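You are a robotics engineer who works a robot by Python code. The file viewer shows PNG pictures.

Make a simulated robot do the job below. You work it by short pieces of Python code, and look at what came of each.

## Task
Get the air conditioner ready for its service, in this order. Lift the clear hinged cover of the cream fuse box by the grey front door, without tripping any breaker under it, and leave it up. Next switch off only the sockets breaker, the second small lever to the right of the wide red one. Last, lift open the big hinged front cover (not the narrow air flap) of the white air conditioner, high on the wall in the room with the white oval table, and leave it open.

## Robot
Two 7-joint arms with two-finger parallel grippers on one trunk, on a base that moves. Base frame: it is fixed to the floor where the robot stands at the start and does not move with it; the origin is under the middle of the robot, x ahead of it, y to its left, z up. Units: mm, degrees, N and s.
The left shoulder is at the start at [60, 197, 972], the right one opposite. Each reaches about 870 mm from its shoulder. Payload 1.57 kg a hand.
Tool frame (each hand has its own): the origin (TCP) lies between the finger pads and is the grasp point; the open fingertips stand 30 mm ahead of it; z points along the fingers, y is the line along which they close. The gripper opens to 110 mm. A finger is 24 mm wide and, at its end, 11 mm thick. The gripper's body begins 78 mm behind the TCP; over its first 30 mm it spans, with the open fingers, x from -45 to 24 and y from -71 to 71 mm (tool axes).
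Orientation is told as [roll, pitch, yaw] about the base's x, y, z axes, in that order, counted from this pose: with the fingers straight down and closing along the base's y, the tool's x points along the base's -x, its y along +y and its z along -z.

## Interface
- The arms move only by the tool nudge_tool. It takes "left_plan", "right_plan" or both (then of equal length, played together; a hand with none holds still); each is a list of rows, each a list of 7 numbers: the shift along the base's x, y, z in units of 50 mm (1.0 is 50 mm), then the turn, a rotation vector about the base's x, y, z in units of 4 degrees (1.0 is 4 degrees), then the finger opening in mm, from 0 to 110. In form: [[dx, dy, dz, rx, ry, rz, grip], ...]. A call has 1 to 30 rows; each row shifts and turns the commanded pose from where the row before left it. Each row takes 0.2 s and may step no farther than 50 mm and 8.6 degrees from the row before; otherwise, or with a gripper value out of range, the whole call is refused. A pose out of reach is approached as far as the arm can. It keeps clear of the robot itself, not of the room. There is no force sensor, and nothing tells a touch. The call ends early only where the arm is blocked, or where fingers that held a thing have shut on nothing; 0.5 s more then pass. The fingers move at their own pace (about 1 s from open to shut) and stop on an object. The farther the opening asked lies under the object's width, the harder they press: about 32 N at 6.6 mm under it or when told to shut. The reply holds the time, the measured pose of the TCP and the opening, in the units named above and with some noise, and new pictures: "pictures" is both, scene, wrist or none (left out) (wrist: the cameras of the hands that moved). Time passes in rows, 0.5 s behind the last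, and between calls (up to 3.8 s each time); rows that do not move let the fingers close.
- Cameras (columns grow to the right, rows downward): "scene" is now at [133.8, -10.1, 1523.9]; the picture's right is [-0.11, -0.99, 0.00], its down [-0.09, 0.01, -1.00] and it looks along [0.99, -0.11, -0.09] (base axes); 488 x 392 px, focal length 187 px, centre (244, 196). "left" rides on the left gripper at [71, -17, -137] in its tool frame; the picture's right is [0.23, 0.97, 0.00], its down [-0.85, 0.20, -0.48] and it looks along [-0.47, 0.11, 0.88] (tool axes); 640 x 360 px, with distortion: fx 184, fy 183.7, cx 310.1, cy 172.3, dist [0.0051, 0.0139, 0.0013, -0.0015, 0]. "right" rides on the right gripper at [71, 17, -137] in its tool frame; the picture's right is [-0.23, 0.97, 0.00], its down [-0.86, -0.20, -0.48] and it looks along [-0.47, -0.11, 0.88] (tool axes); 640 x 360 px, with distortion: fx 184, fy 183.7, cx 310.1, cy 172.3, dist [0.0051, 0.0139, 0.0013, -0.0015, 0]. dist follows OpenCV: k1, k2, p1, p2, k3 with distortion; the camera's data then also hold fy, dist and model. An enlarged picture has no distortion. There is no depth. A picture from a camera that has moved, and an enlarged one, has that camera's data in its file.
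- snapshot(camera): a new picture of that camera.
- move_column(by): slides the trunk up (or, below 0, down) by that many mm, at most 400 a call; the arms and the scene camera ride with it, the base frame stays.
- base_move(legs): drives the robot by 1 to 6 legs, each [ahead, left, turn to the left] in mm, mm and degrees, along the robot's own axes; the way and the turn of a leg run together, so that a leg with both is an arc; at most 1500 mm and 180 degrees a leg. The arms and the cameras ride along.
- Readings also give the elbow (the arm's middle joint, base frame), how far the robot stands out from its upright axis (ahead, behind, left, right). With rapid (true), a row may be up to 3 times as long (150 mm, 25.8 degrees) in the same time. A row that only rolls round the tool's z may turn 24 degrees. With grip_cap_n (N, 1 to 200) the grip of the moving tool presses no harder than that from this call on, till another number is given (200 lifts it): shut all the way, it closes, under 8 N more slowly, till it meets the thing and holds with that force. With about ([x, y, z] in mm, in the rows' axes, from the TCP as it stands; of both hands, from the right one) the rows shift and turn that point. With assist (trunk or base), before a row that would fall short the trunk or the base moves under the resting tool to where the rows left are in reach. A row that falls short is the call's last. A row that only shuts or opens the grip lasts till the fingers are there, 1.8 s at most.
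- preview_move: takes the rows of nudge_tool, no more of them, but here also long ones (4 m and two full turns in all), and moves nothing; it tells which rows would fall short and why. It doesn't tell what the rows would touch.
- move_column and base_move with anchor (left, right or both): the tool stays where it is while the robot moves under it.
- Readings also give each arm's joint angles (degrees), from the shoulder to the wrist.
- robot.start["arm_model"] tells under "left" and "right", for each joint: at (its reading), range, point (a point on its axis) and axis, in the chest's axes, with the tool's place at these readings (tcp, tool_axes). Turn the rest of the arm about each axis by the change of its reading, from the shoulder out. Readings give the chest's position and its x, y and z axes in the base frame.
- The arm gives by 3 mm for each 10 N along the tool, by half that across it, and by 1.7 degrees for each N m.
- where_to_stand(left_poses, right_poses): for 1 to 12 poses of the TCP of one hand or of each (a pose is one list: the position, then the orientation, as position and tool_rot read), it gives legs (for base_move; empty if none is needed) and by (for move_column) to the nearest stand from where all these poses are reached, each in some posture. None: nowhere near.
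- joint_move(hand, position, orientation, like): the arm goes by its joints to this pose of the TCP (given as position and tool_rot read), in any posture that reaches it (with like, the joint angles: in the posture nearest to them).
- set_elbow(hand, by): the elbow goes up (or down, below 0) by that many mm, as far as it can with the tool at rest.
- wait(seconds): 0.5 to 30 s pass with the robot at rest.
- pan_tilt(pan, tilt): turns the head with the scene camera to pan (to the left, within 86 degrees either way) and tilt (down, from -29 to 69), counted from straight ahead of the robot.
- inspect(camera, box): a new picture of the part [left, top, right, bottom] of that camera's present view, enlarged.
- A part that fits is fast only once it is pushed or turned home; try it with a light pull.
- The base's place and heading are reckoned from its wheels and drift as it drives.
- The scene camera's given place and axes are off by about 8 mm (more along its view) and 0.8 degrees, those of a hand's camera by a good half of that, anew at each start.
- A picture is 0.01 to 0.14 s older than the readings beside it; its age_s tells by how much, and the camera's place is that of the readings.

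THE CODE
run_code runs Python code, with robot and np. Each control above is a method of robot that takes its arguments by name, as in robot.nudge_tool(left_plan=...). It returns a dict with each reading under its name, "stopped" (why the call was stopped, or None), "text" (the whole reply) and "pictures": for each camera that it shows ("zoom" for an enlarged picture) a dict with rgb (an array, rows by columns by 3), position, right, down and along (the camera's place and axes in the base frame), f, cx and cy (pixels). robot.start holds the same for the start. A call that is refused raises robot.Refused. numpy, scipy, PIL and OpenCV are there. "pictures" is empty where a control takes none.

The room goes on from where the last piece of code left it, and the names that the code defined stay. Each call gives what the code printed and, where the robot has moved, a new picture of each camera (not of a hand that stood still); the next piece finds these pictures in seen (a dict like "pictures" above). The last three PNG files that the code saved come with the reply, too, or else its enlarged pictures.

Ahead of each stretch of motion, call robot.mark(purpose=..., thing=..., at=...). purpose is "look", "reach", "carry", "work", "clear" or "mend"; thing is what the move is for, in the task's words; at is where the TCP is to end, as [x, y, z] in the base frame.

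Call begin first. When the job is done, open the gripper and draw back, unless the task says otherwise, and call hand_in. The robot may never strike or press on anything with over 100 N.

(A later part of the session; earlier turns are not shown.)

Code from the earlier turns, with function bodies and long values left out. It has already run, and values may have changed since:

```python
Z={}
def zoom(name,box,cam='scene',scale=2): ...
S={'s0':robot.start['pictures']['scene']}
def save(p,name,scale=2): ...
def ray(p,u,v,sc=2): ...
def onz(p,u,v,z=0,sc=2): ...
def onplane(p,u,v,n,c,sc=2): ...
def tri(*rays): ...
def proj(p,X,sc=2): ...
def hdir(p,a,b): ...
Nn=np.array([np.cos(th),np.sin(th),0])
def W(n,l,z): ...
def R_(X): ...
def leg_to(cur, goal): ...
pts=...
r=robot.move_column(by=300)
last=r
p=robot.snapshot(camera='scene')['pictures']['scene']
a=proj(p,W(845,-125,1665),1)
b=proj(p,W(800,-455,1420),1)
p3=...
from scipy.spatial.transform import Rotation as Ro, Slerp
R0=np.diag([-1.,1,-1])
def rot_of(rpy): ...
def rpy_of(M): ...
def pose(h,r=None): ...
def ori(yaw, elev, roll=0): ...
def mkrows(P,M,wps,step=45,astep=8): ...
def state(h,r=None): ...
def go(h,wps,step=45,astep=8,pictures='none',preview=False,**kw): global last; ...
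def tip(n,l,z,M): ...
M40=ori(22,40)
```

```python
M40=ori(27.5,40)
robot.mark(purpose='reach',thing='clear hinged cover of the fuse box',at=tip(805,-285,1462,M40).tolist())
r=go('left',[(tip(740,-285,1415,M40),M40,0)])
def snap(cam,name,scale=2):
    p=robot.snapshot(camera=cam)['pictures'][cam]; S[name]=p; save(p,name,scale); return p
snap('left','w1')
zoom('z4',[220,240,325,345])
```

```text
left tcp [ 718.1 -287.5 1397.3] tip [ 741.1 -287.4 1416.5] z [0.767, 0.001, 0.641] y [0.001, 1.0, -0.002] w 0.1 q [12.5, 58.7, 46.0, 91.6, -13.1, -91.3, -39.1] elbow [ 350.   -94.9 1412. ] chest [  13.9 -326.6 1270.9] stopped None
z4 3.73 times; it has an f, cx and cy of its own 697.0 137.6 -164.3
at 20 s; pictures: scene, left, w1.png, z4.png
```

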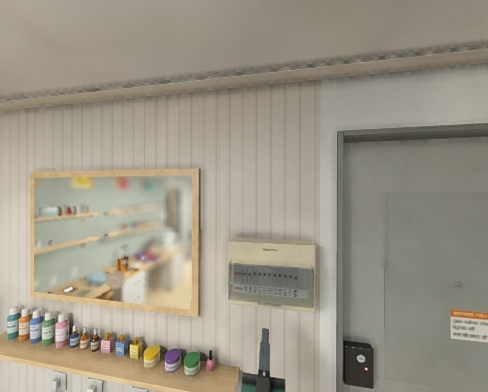

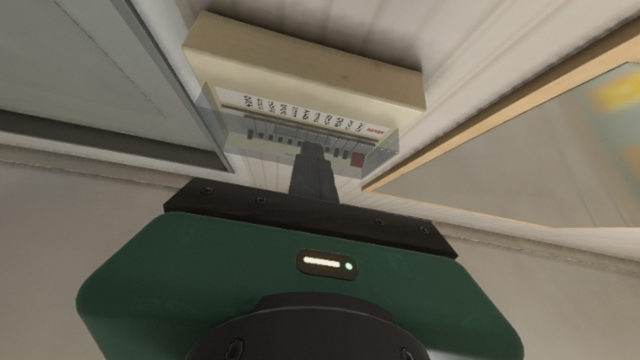

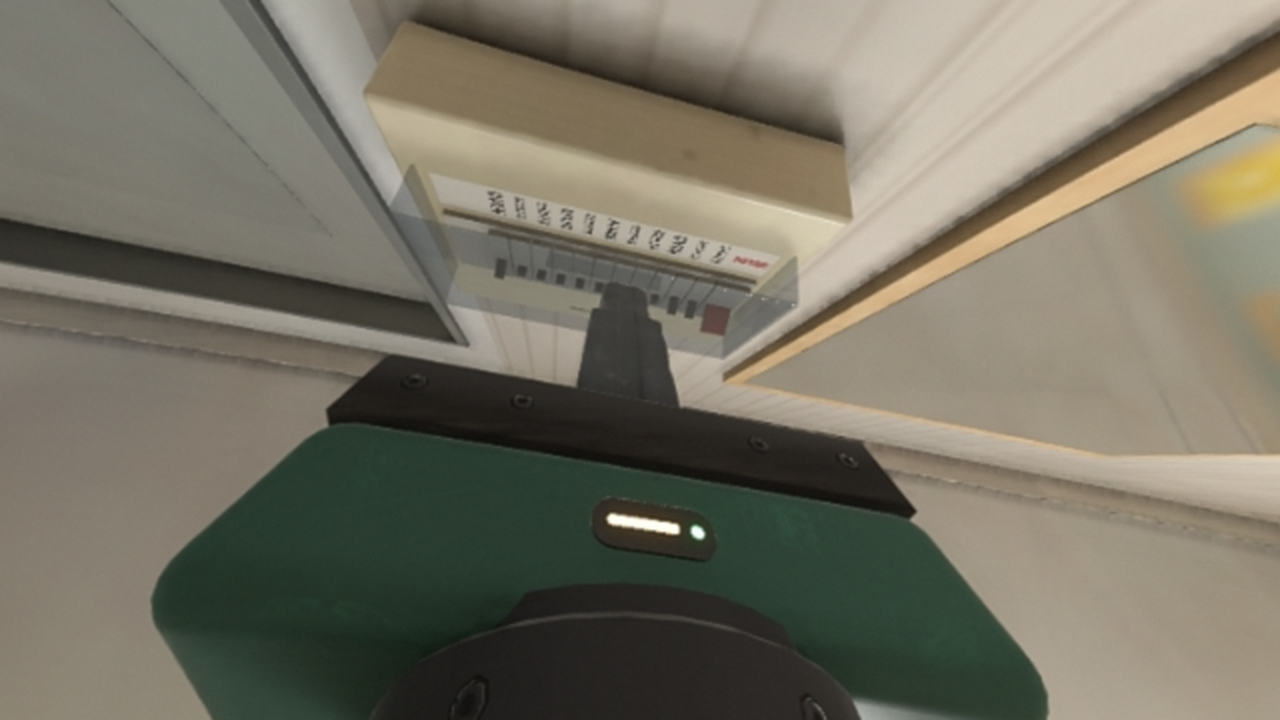

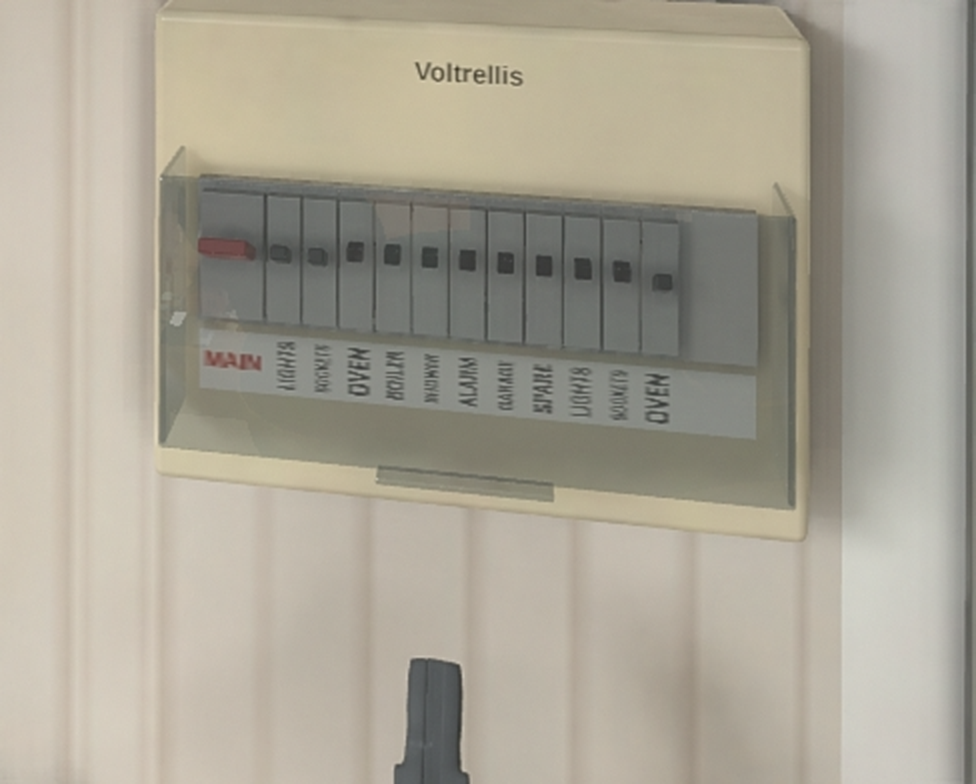

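```python
zoom('wz1',[185,70,305,160],cam='left');zoom('wz2',[300,100,420,190],cam='left')
P,M=pose('left')
for dx in(-12,0,12):
    for dy in (-11,11): print(dx,dy,proj(Z['z4'],P+M@np.array([dx,dy,30])),proj(S['w1'],P+M@np.array([dx,dy,30])),proj(Z['wz2'],P+M@np.array([dx,dy,30])))
pw=dict(cBL=(798,305),cBR=(388,208),cTL=(724,359),cTR=(447,301),labBR=(429,173))
for k,c in pw.items():
    X,e=tri(ray(Z['z2'],*pts[k][1]),ray(Z['z3'],*p3[k]))
    Y,e2=tri(ray(S['w1'],*c),ray(Z['z3'],*p3[k])); print(k,R_(X),R_(Y),e2,proj(S['w1'],X),c)
```

```text
wz1 3.98 times; it has an f, cx and cy of its own 731.9 576.6 407.2
wz2 3.97 times; it has an f, cx and cy of its own 731.3 121.8 288.1
-12 -11 [484.3 636.1] [594.7 328.9] [142.1 513.7]
-12 11 [431.6 630.1] [636.3 337.6] [307.8 548.2]
0 -11 [484.8 645.3] [599.4 307.7] [160.8 429.6]
0 11 [432.7 639.4] [642.3 316.9] [331.3 466.2]
12 -11 [485.2 654.3] [604.4 285.2] [180.8 340.2]
12 11 [433.8 648.4] [648.5 295. ] [356.3 379.2]
cBL [ 788.2 -145.2 1461. ] [ 797.5 -150.4 1460.3] [8.5, 8.5] [816.8 323.1] (798, 305)
cBR [ 787.4 -433.2 1460.5] [ 796.8 -433.9 1455.4] [0.5, 0.5] [387.9 226.3] (388, 208)
cTL [ 789.4 -145.5 1590.1] [ 800.3 -148.8 1588.5] [6.9, 6.9] [732.4 372.7] (724, 359)
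cTR [ 787.9 -433.8 1589. ] [ 800.2 -434.  1584.9] [1.5, 1.5] [443.  314.3] (447, 301)
labBR [ 830.4 -424.  1466.6] [ 836.7 -424.7 1463.2] [0.2, 0.2] [430.2 184.6] (429, 173)
at 20 s; pictures: wz1.png, wz2.png
```

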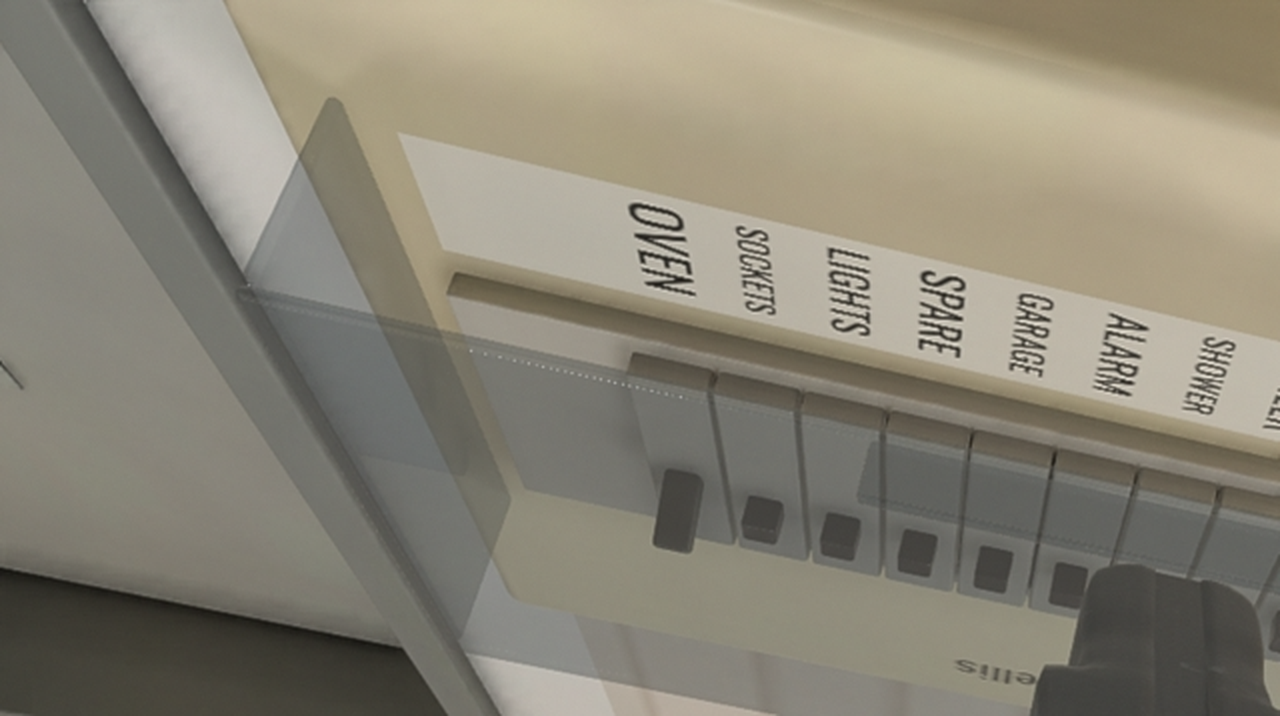

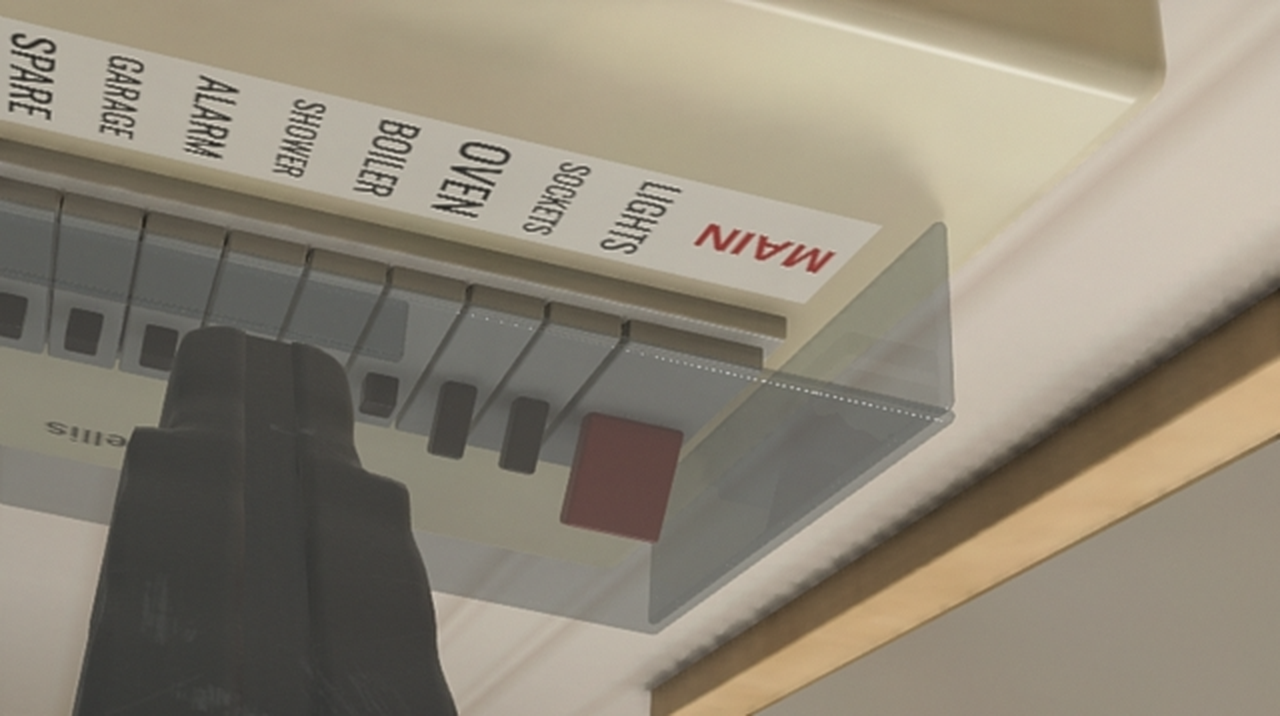

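```python
from scipy.optimize import least_squares
for k,uv,n in [('labBL',(107,561),831),('labTL',(107,488),831),('g12B',(194,459),821.5),('g23B',(242,460),821.5),('g34B',(289,460),821.5),('gLB',(686,463),821.5),('bodyTL',(50,79),833),('bodyBR',(907,716),833)]:
    print(k,R_(onplane(Z['z2'],*uv,Nn,n)))
BM=dict(cBL=(788,-145.2,1460.8),cBR=(788,-433.3,1460.8),cTL=(788,-145.2,1589.6),cTR=(788,-433.3,1589.6),labBR=(831,-424,1466.6),labTR=(831,-424,1496.5),labBL=(831,-154.3,1466.6),labTL=(831,-154.3,1496.5),g12B=(821.5,-190.2,1508.6),g23B=(821.5,-208.2,1508.6),g34B=(821.5,-226.2,1508.6),gLB=(821.5,-370.2,1508.6))
def fitbox(obs,rot=True):
    c=np.array([810,-290,1510.])
    def tf(x,m): return W(*(c+x[:3]+(Ro.from_rotvec(x[3:6],degrees=True).apply(np.array(m)-c) if rot else np.array(m)-c)))
    def res(x): return np.concatenate([proj(Z[z],tf(x,BM[k]))-np.array(uv) for z,k,uv in obs])
    s=least_squares(res,np.zeros(6 if rot else 3)); print(s.x,'rms',np.sqrt(np.mean(s.fun**2))); return lambda m:R_(tf(s.x,m))
obs=[('wz1','labBR',(398,132)),('wz1','labTR',(443,250)),('wz1','cBR',(238,296)),('wz1','cTR',(457,652)),('wz1','gLB',(712,392)),('wz2','labBL',(882,226)),('wz2','labTL',(806,304)),('wz2','cBL',(954,421)),('wz2','cTL',(655,634)),('wz2','g12B',(626,341)),('wz2','g23B',(546,322)),('wz2','g34B',(467,305))]
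f=fitbox(obs,False); print(f((788,-289,1461)),f((805,-217.2,1552)))
f=fitbox(obs,True); print(f((788,-289,1461)),f((805,-217.2,1552)))
```

```text
labBL [ 831.  -155.1 1469. ]
labTL [ 831.  -155.1 1497.1]
g12B [ 821.5 -190.8 1508.8]
g23B [ 821.5 -209.1 1508.6]
g34B [ 821.5 -226.8 1508.7]
gLB [ 821.5 -370.9 1508.4]
bodyTL [ 833.  -132.  1655.7]
bodyBR [ 833.  -449.1 1417.4]
[16.5 -7.7  8.6] rms 4.595309423644702
[ 804.5 -296.7 1469.6] [ 821.5 -224.9 1560.6]
[16.5 -8.   8.6 -0.5  0.2 -0.2] rms 2.7954933240869377
[ 804.3 -297.3 1469.7] [ 821.9 -224.8 1559.9]
at 20 s; pictures: none, as the robot has not moved
```

```python
M50=ori(27.5,50)
def edgeA(t,s=129): 
    t=np.radians(t); return np.array([846-40*np.cos(t)-s*np.sin(t),1598+40*np.sin(t)-s*np.cos(t)])
wp1=[(tip(815,-295,1448,M50),M50,0,30),(tip(827,-295,1472,M50),M50,0,14)]
wp2=[]
for t in range(5,46,5):
    e=edgeA(t)+[21,6]; wp2.append((tip(e[0],-295,e[1],M50),M50,0))
go('left',wp1+wp2,preview=True)
robot.mark(purpose='reach',thing='clear hinged cover of the fuse box',at=wp1[-1][0].tolist())
r=go('left',wp1)
zoom('wz3',[230,90,400,210],cam='left')
zoom('z5',[220,240,325,345])
```

```text
14 every row is in reach
left tcp [ 807.1 -293.2 1447.6] tip [ 826.3 -293.1 1470.6] z [0.64, 0.002, 0.768] y [-0.006, 1.0, 0.003] w 0.1 q [-0.9, 72.9, 40.4, 45.9, -20.8, -74.2, -30.6] elbow [ 376.2 -160.9 1334.7] chest [  14.5 -327.1 1270.8] stopped None
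wz3 2.98 times; it has an f, cx and cy of its own 548.8 304.9 245.8
z5 3.73 times; it has an f, cx and cy of its own 697.0 137.6 -164.3
at 22 s; pictures: scene, left, wz3.png, z5.png
```

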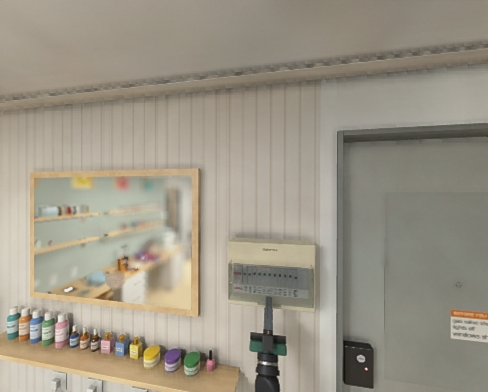

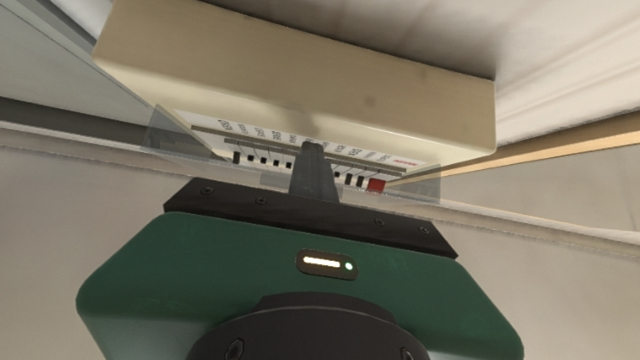

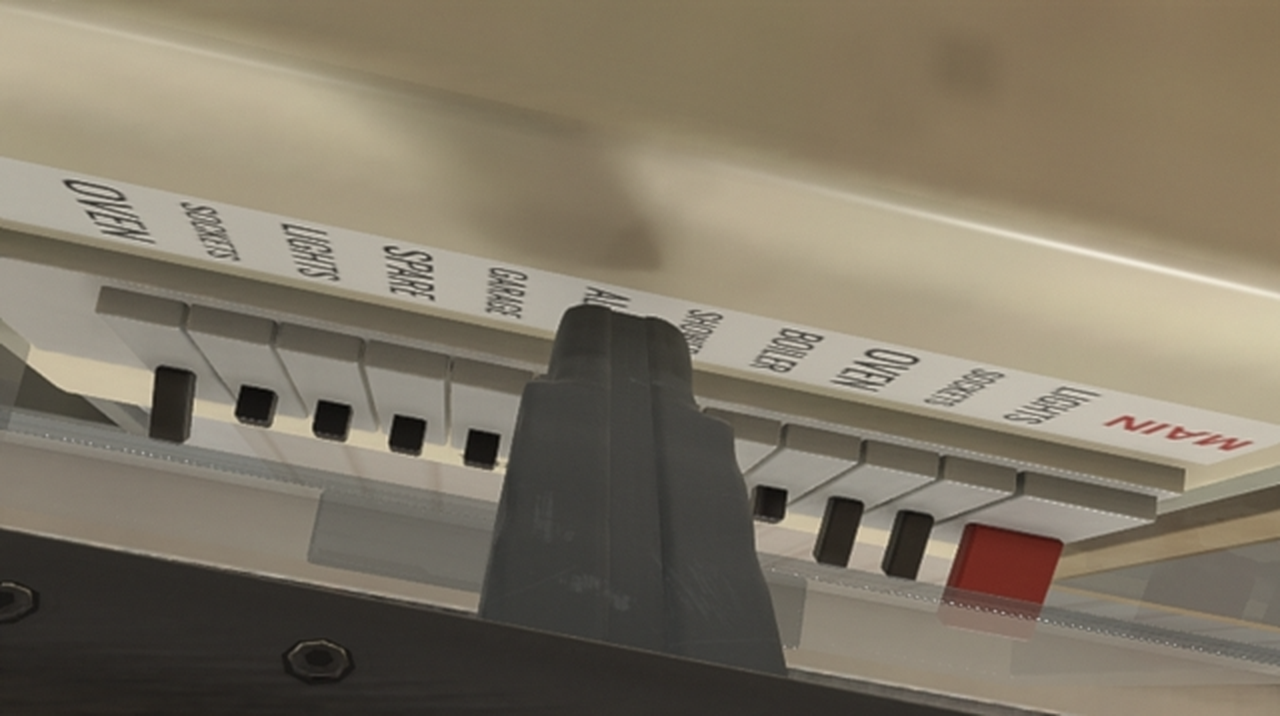

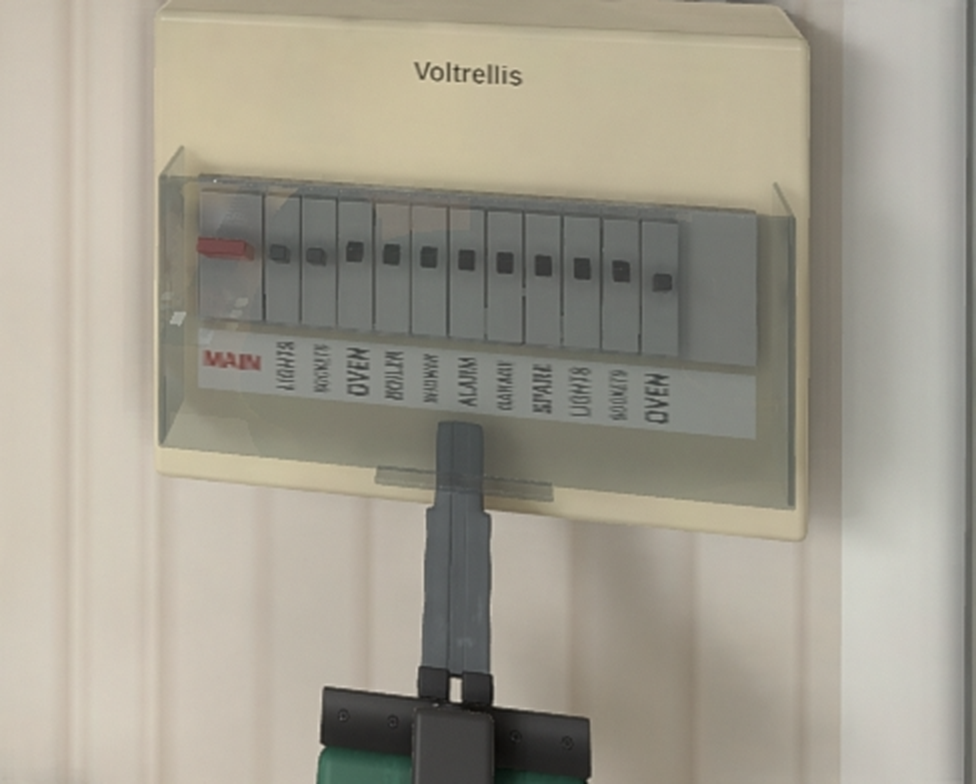

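```python
robot.mark(purpose='work',thing='clear hinged cover of the fuse box',at=wp2[-1][0].tolist())
r=go('left',wp2)
snap('left','w2')
zoom('z6',[220,225,325,330])
```

```text
left tcp [ 727.8 -294.3 1518.7] tip [ 747.2 -294.4 1541.6] z [0.644, -0.003, 0.765] y [0.003, 1.0, 0.001] w 0.1 q [9.8, 53.2, 47.2, 78.5, -14.2, -83.4, -38.4] elbow [ 337.4 -113.1 1440.9] chest [  14.5 -326.7 1270.9] stopped None
z6 3.73 times; it has an f, cx and cy of its own 697.0 137.6 -108.3
at 24 s; pictures: scene, left, w2.png, z6.png
```

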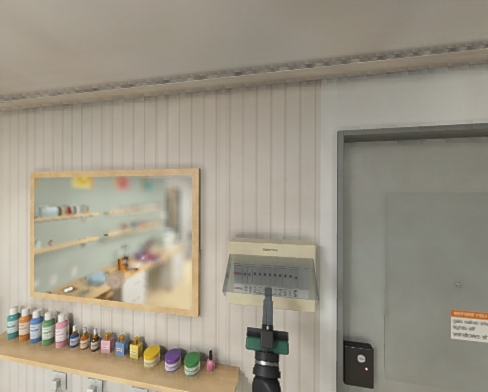

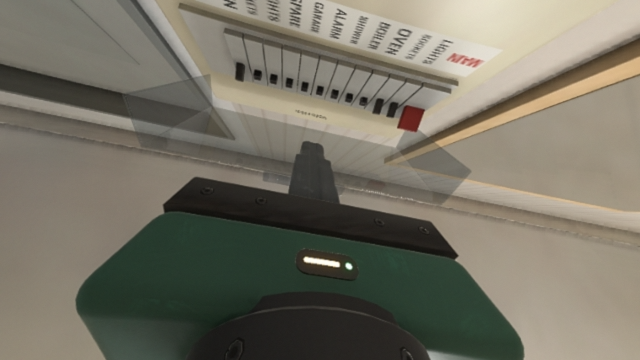

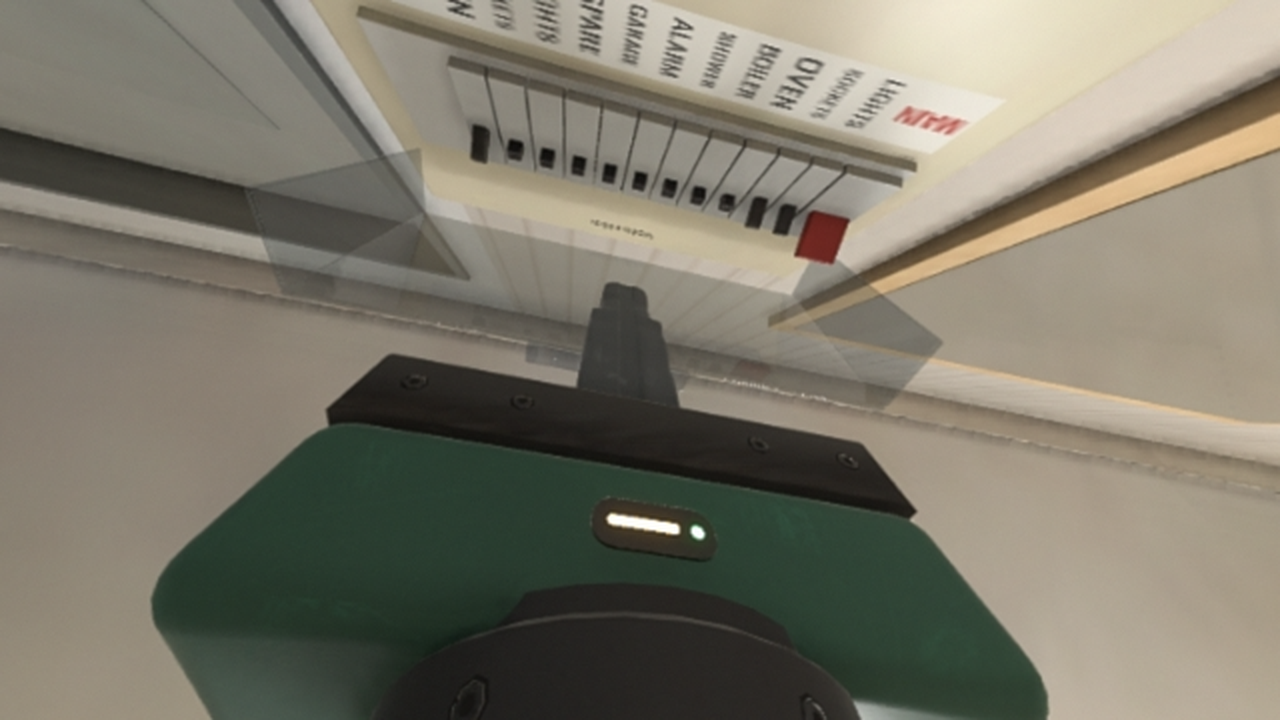

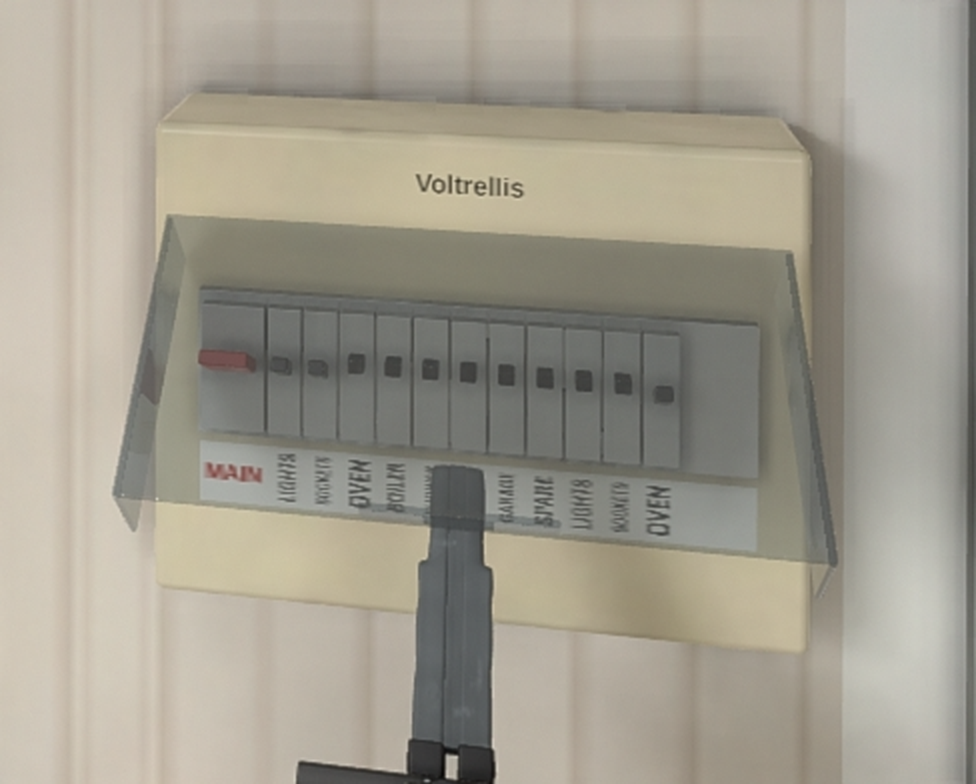

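```python
def coverwp(t,el,s=110):
    M=ori(27.5,el); e=edgeA(t,s)-12*np.array([-np.sin(np.radians(el)),np.cos(np.radians(el))])
    return (tip(e[0],-295,e[1],M),M,0)
wp3=[coverwp(t,50-(t-46)*0.3) for t in (52,58,64,70,76,81,85,88)]
robot.mark(purpose='work',thing='clear hinged cover of the fuse box',at=wp3[-1][0].tolist())
r=go('left',wp3); print(R_(wp3[-1][0]))
snap('left','w3')
zoom('z7',[215,215,330,320])
```

```text
left tcp [ 716.9 -295.5 1607.6] tip [ 740.8 -295.5 1625.7] z [0.798, 0.001, 0.603] y [0.001, 1.0, -0.002] w 0.1 q [15.9, 37.9, 55.8, 82.0, 4.7, -64.1, -46.0] elbow [ 281.6 -101.4 1503.6] chest [  14.  -326.9 1270.4] stopped None
[ 718.1 -295.  1606.4]
z7 3.73 times; it has an f, cx and cy of its own 697.0 137.6 -70.9
at 26 s; pictures: scene, left, w3.png, z7.png
```

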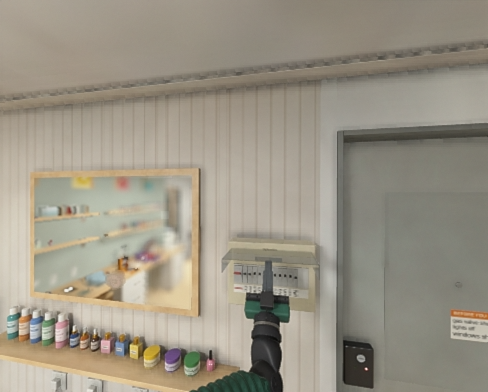

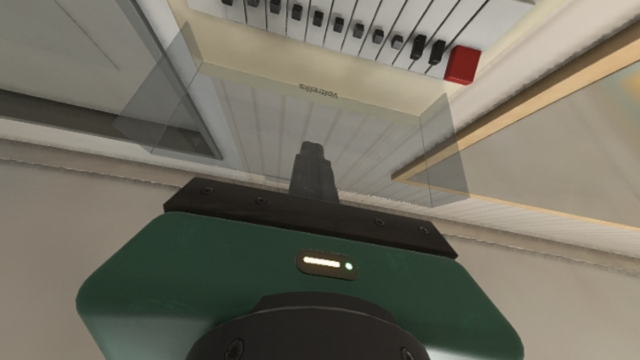

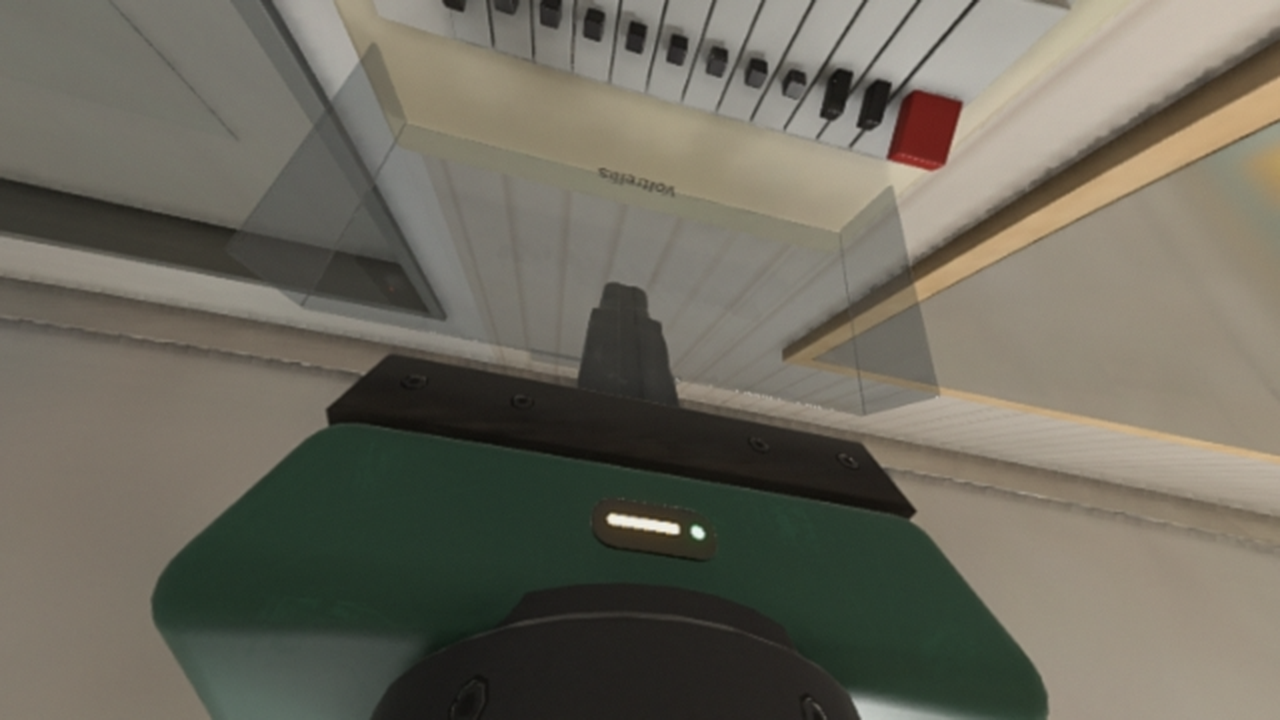

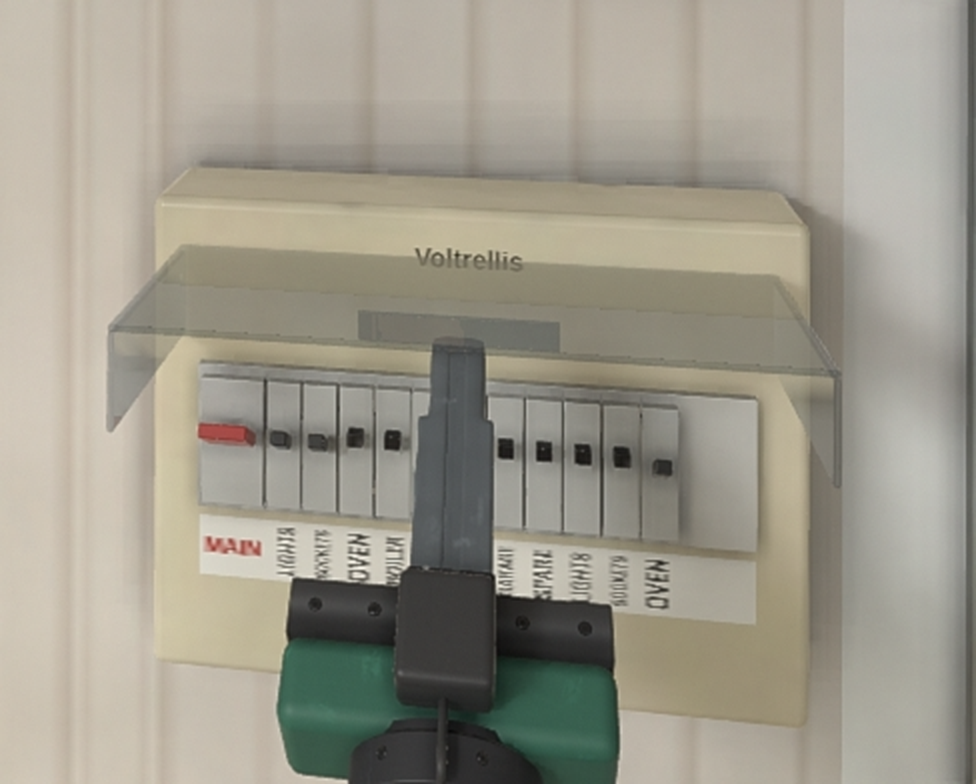

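```python
def cover_angle(z,uvL,uvR):
    # outer corners of the plate's free edge, in the scene camera's own (offset) frame
    out=[]
    for uv,l in((uvL,-145.2),(uvR,-433.3)):
        best=min((np.linalg.norm(proj(Z[z],W(831-43*np.cos(t)-129*np.sin(t),l,1589.6+43*np.sin(t)-129*np.cos(t)))-uv),np.degrees(t)) for t in np.radians(np.arange(0,150,.2)))
        out.append(np.round(best,1))
    return out
print(cover_angle('z7',(108,326),(842,374)),cover_angle('z6',(113,495),(837,565)))
zoom('wz4',[360,5,500,95],cam='left')
w=coverwp(92.5,36)
robot.mark(purpose='work',thing='clear hinged cover of the fuse box',at=w[0].tolist())
r=go('left',[w],step=5); print(R_(w[0]))
zoom('z8',[215,215,330,320])
```

```text
[array([ 2.1, 91.2]), array([ 1. , 90.4])] [array([ 1. , 46.6]), array([ 0.9, 45.2])]
wz4 4.00 times; it has an f, cx and cy of its own 735.4 -151.1 662.2
left tcp [ 721.9 -295.5 1614.1] tip [ 746.  -295.5 1632. ] z [0.803, -0.0, 0.596] y [0.003, 1.0, -0.003] w 0.1 q [15.4, 37.8, 55.8, 80.0, 5.6, -62.0, -46.8] elbow [ 282.  -105.8 1506.2] chest [  13.  -327.5 1270.7] stopped None
[ 720.6 -295.  1615.4]
z8 3.73 times; it has an f, cx and cy of its own 697.0 137.6 -70.9
at 27 s; pictures: scene, left, wz4.png, z8.png
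```

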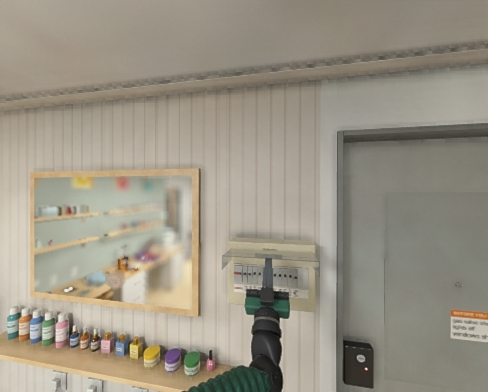

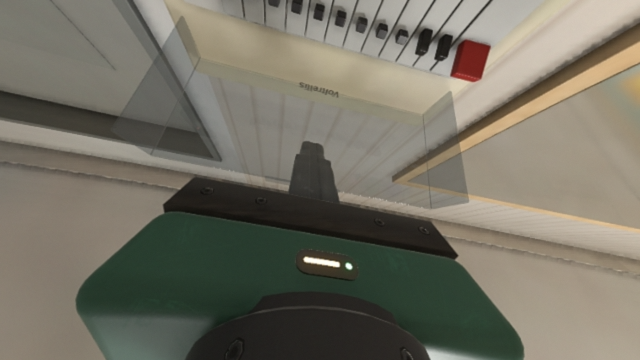

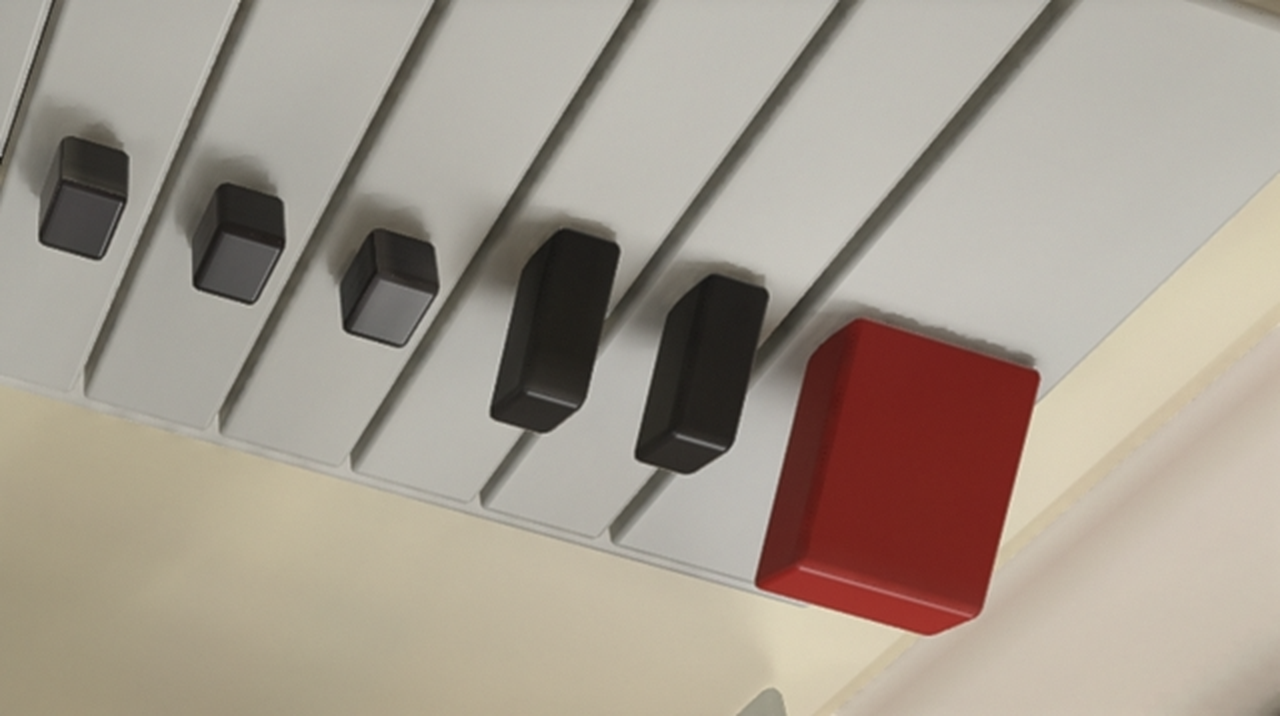

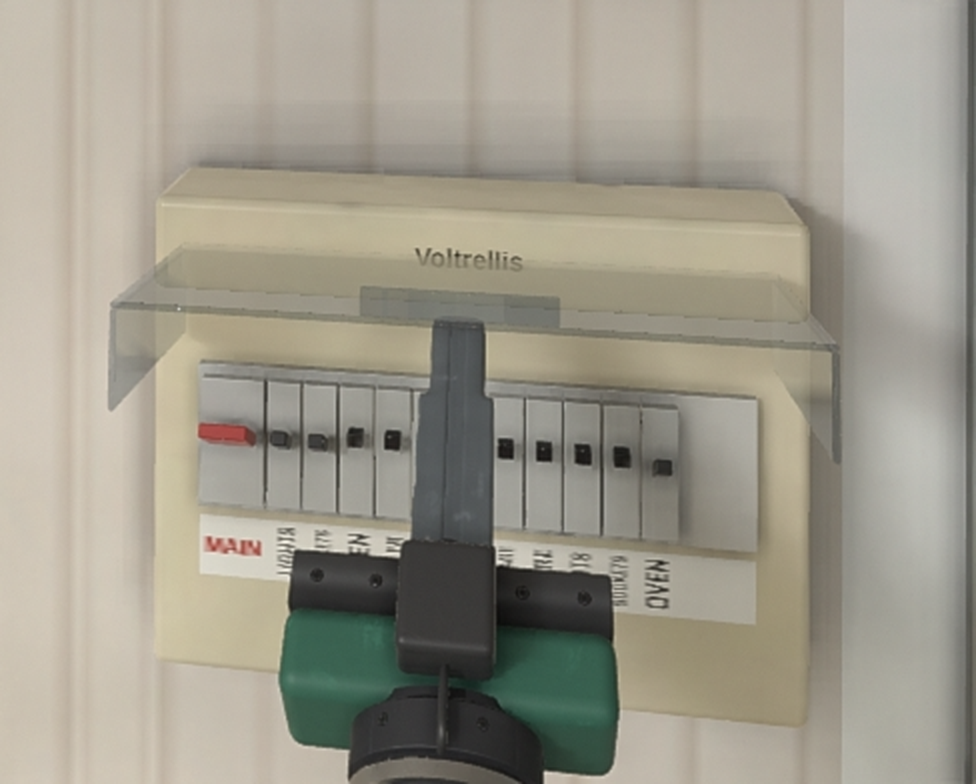

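```python
print(cover_angle('z8',(110,302),(841,346)))
w=coverwp(97,35)
robot.mark(purpose='work',thing='clear hinged cover of the fuse box',at=w[0].tolist())
r=go('left',[w],step=6); print(R_(w[0]))
zoom('z9',[215,215,330,320])
```

```text
[array([ 2.6, 95.2]), array([ 2.5, 94.6])]
left tcp [ 723.8 -293.2 1625. ] tip [ 748.5 -293.1 1642. ] z [0.824, 0.004, 0.566] y [-0.006, 1.0, 0.001] w 0.1 q [15.5, 36.4, 56.2, 78.7, 9.0, -58.8, -49.1] elbow [ 272.6 -107.  1508.6] chest [  13.4 -327.5 1270.7] stopped None
[ 724.  -295.  1624.1]
z9 3.73 times; it has an f, cx and cy of its own 697.0 137.6 -70.9
at 28 s; pictures: scene, left, z9.png
```

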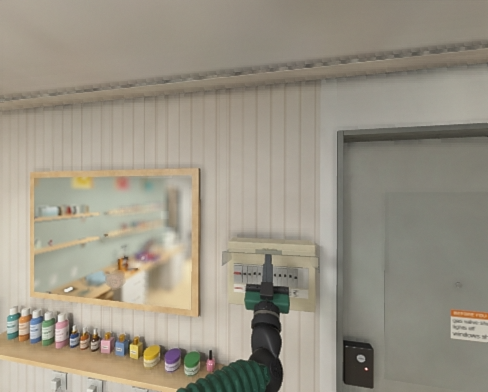

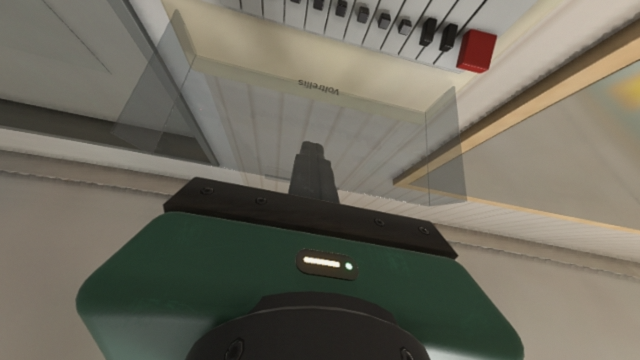

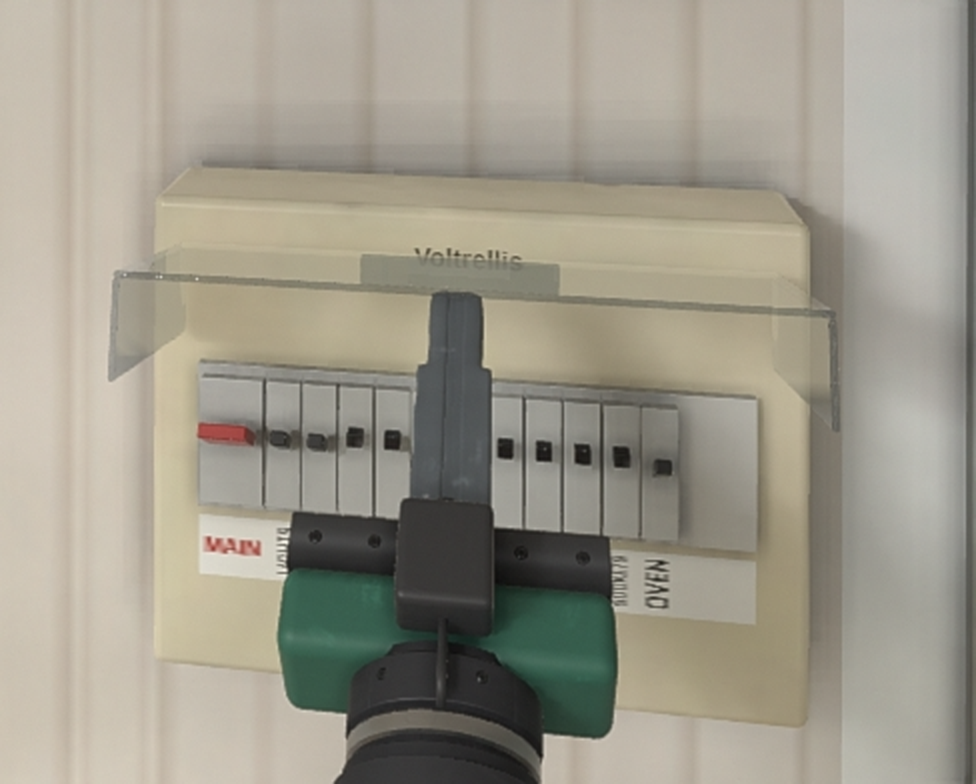

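```python
print(cover_angle('z9',(114,270),(836,312)))
Mb=ori(17.5,0); GW=52
def fing(n,l,z,M=Mb,g=GW):  # place of the left finger's lower front edge (middle of its thickness)
    return W(n,l,z)-M@np.array([12,g/2+5,30])
M25=ori(25,26)
w1=(tip(752,-287,1622,M25),M25,0)
w2=(fing(795,-225,1572),Mb,GW)
go('left',[w1,w2,(fing(829,-225,1570),Mb,GW),(fing(829,-225,1546),Mb,GW)],step=15,astep=5,preview=True)
robot.mark(purpose='reach',thing='sockets breaker',at=fing(829,-225,1570).tolist())
r=go('left',[w1],step=12,astep=5)
zoom('z10',[215,215,330,320])
```

```text
[array([  2.5, 100.6]), array([  0.1, 100. ])]
13 every row is in reach
left tcp [ 724.3 -287.3 1609.2] tip [ 751.1 -288.5 1622.6] z [0.893, -0.041, 0.448] y [0.045, 0.999, 0.002] w 0.1 q [20.7, 31.8, 58.0, 83.1, 15.6, -50.6, -48.3] elbow [ 251.4  -93.6 1524. ] chest [  13.  -327.3 1270.7] stopped None
z10 3.73 times; it has an f, cx and cy of its own 697.0 137.6 -70.9
at 29 s; pictures: scene, left, z10.png
```

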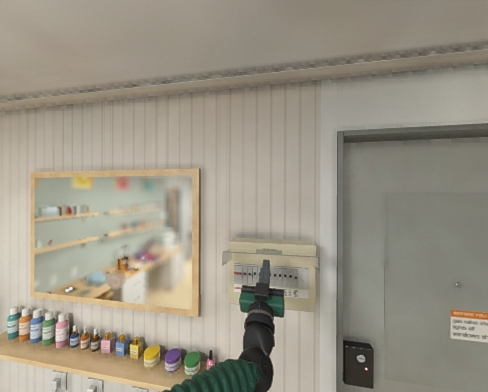

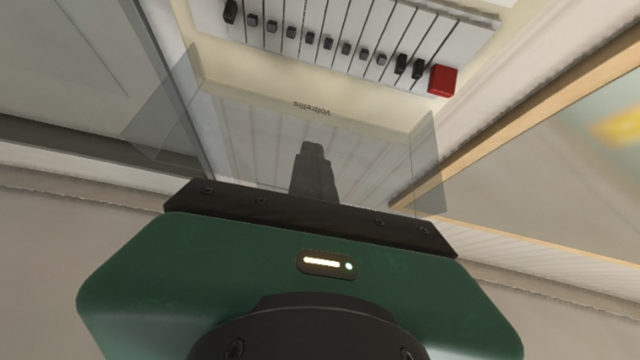

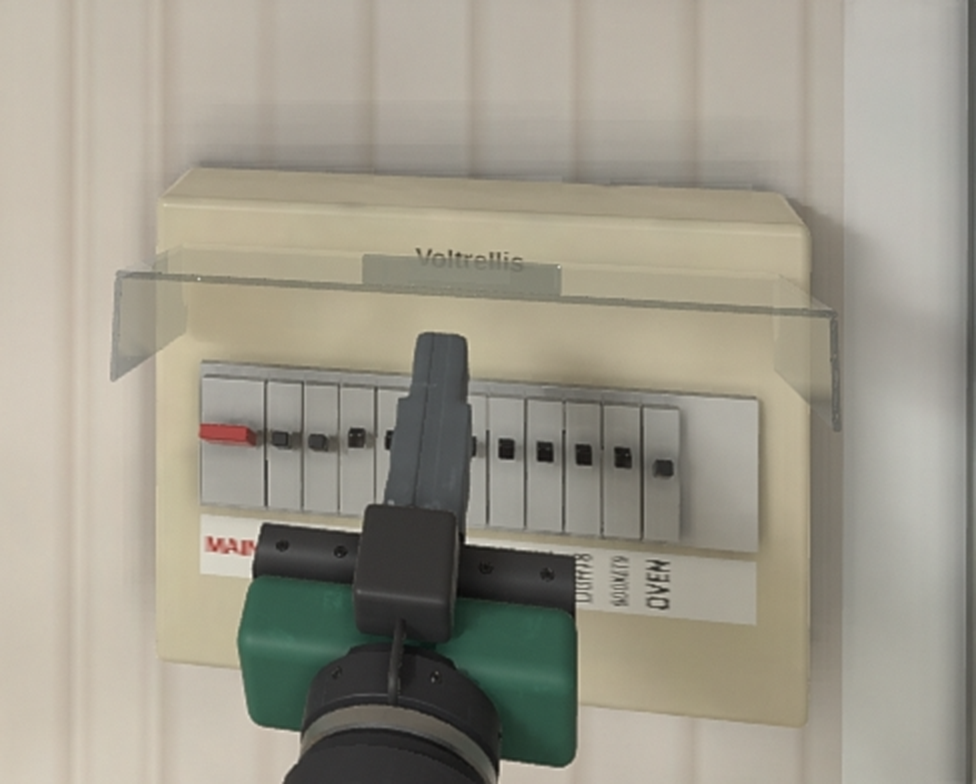

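```python
r=go('left',[w2],step=20,astep=5)
zoom('wz5',[270,70,430,170],cam='left')
zoom('z11',[222,250,292,310])
P,M=pose('left'); g=last['left_width']
for dy in (0,11): print(R_(P+M@np.array([12,g/2+dy,30])),proj(Z['wz5'],P+M@np.array([12,g/2+dy,30])),proj(Z['wz5'],P+M@np.array([12,-g/2-dy,30])))
```

```text
left tcp [ 761.4 -250.  1582.9] tip [ 790.9 -255.3 1582.7] z [0.984, -0.175, -0.007] y [0.175, 0.985, -0.0] w 52.6 q [15.5, 24.2, 37.7, 68.7, 87.4, -9.8, -102.1] elbow [ 225.1 -111.1 1542.5] chest [  12.9 -327.2 1270.5] stopped None
wz5 3.58 times; it has an f, cx and cy of its own 658.7 177.5 366.5
z11 6.53 times; it has an f, cx and cy of its own 1219.7 159.1 -352.8
[ 795.4 -229.4 1570.7] [559.  580.8] [180.5 496.5]
[ 797.4 -218.5 1570.7] [635.2 597.7] [ 98.2 478.1]
at 31 s; pictures: scene, left, wz5.png, z11.png
```

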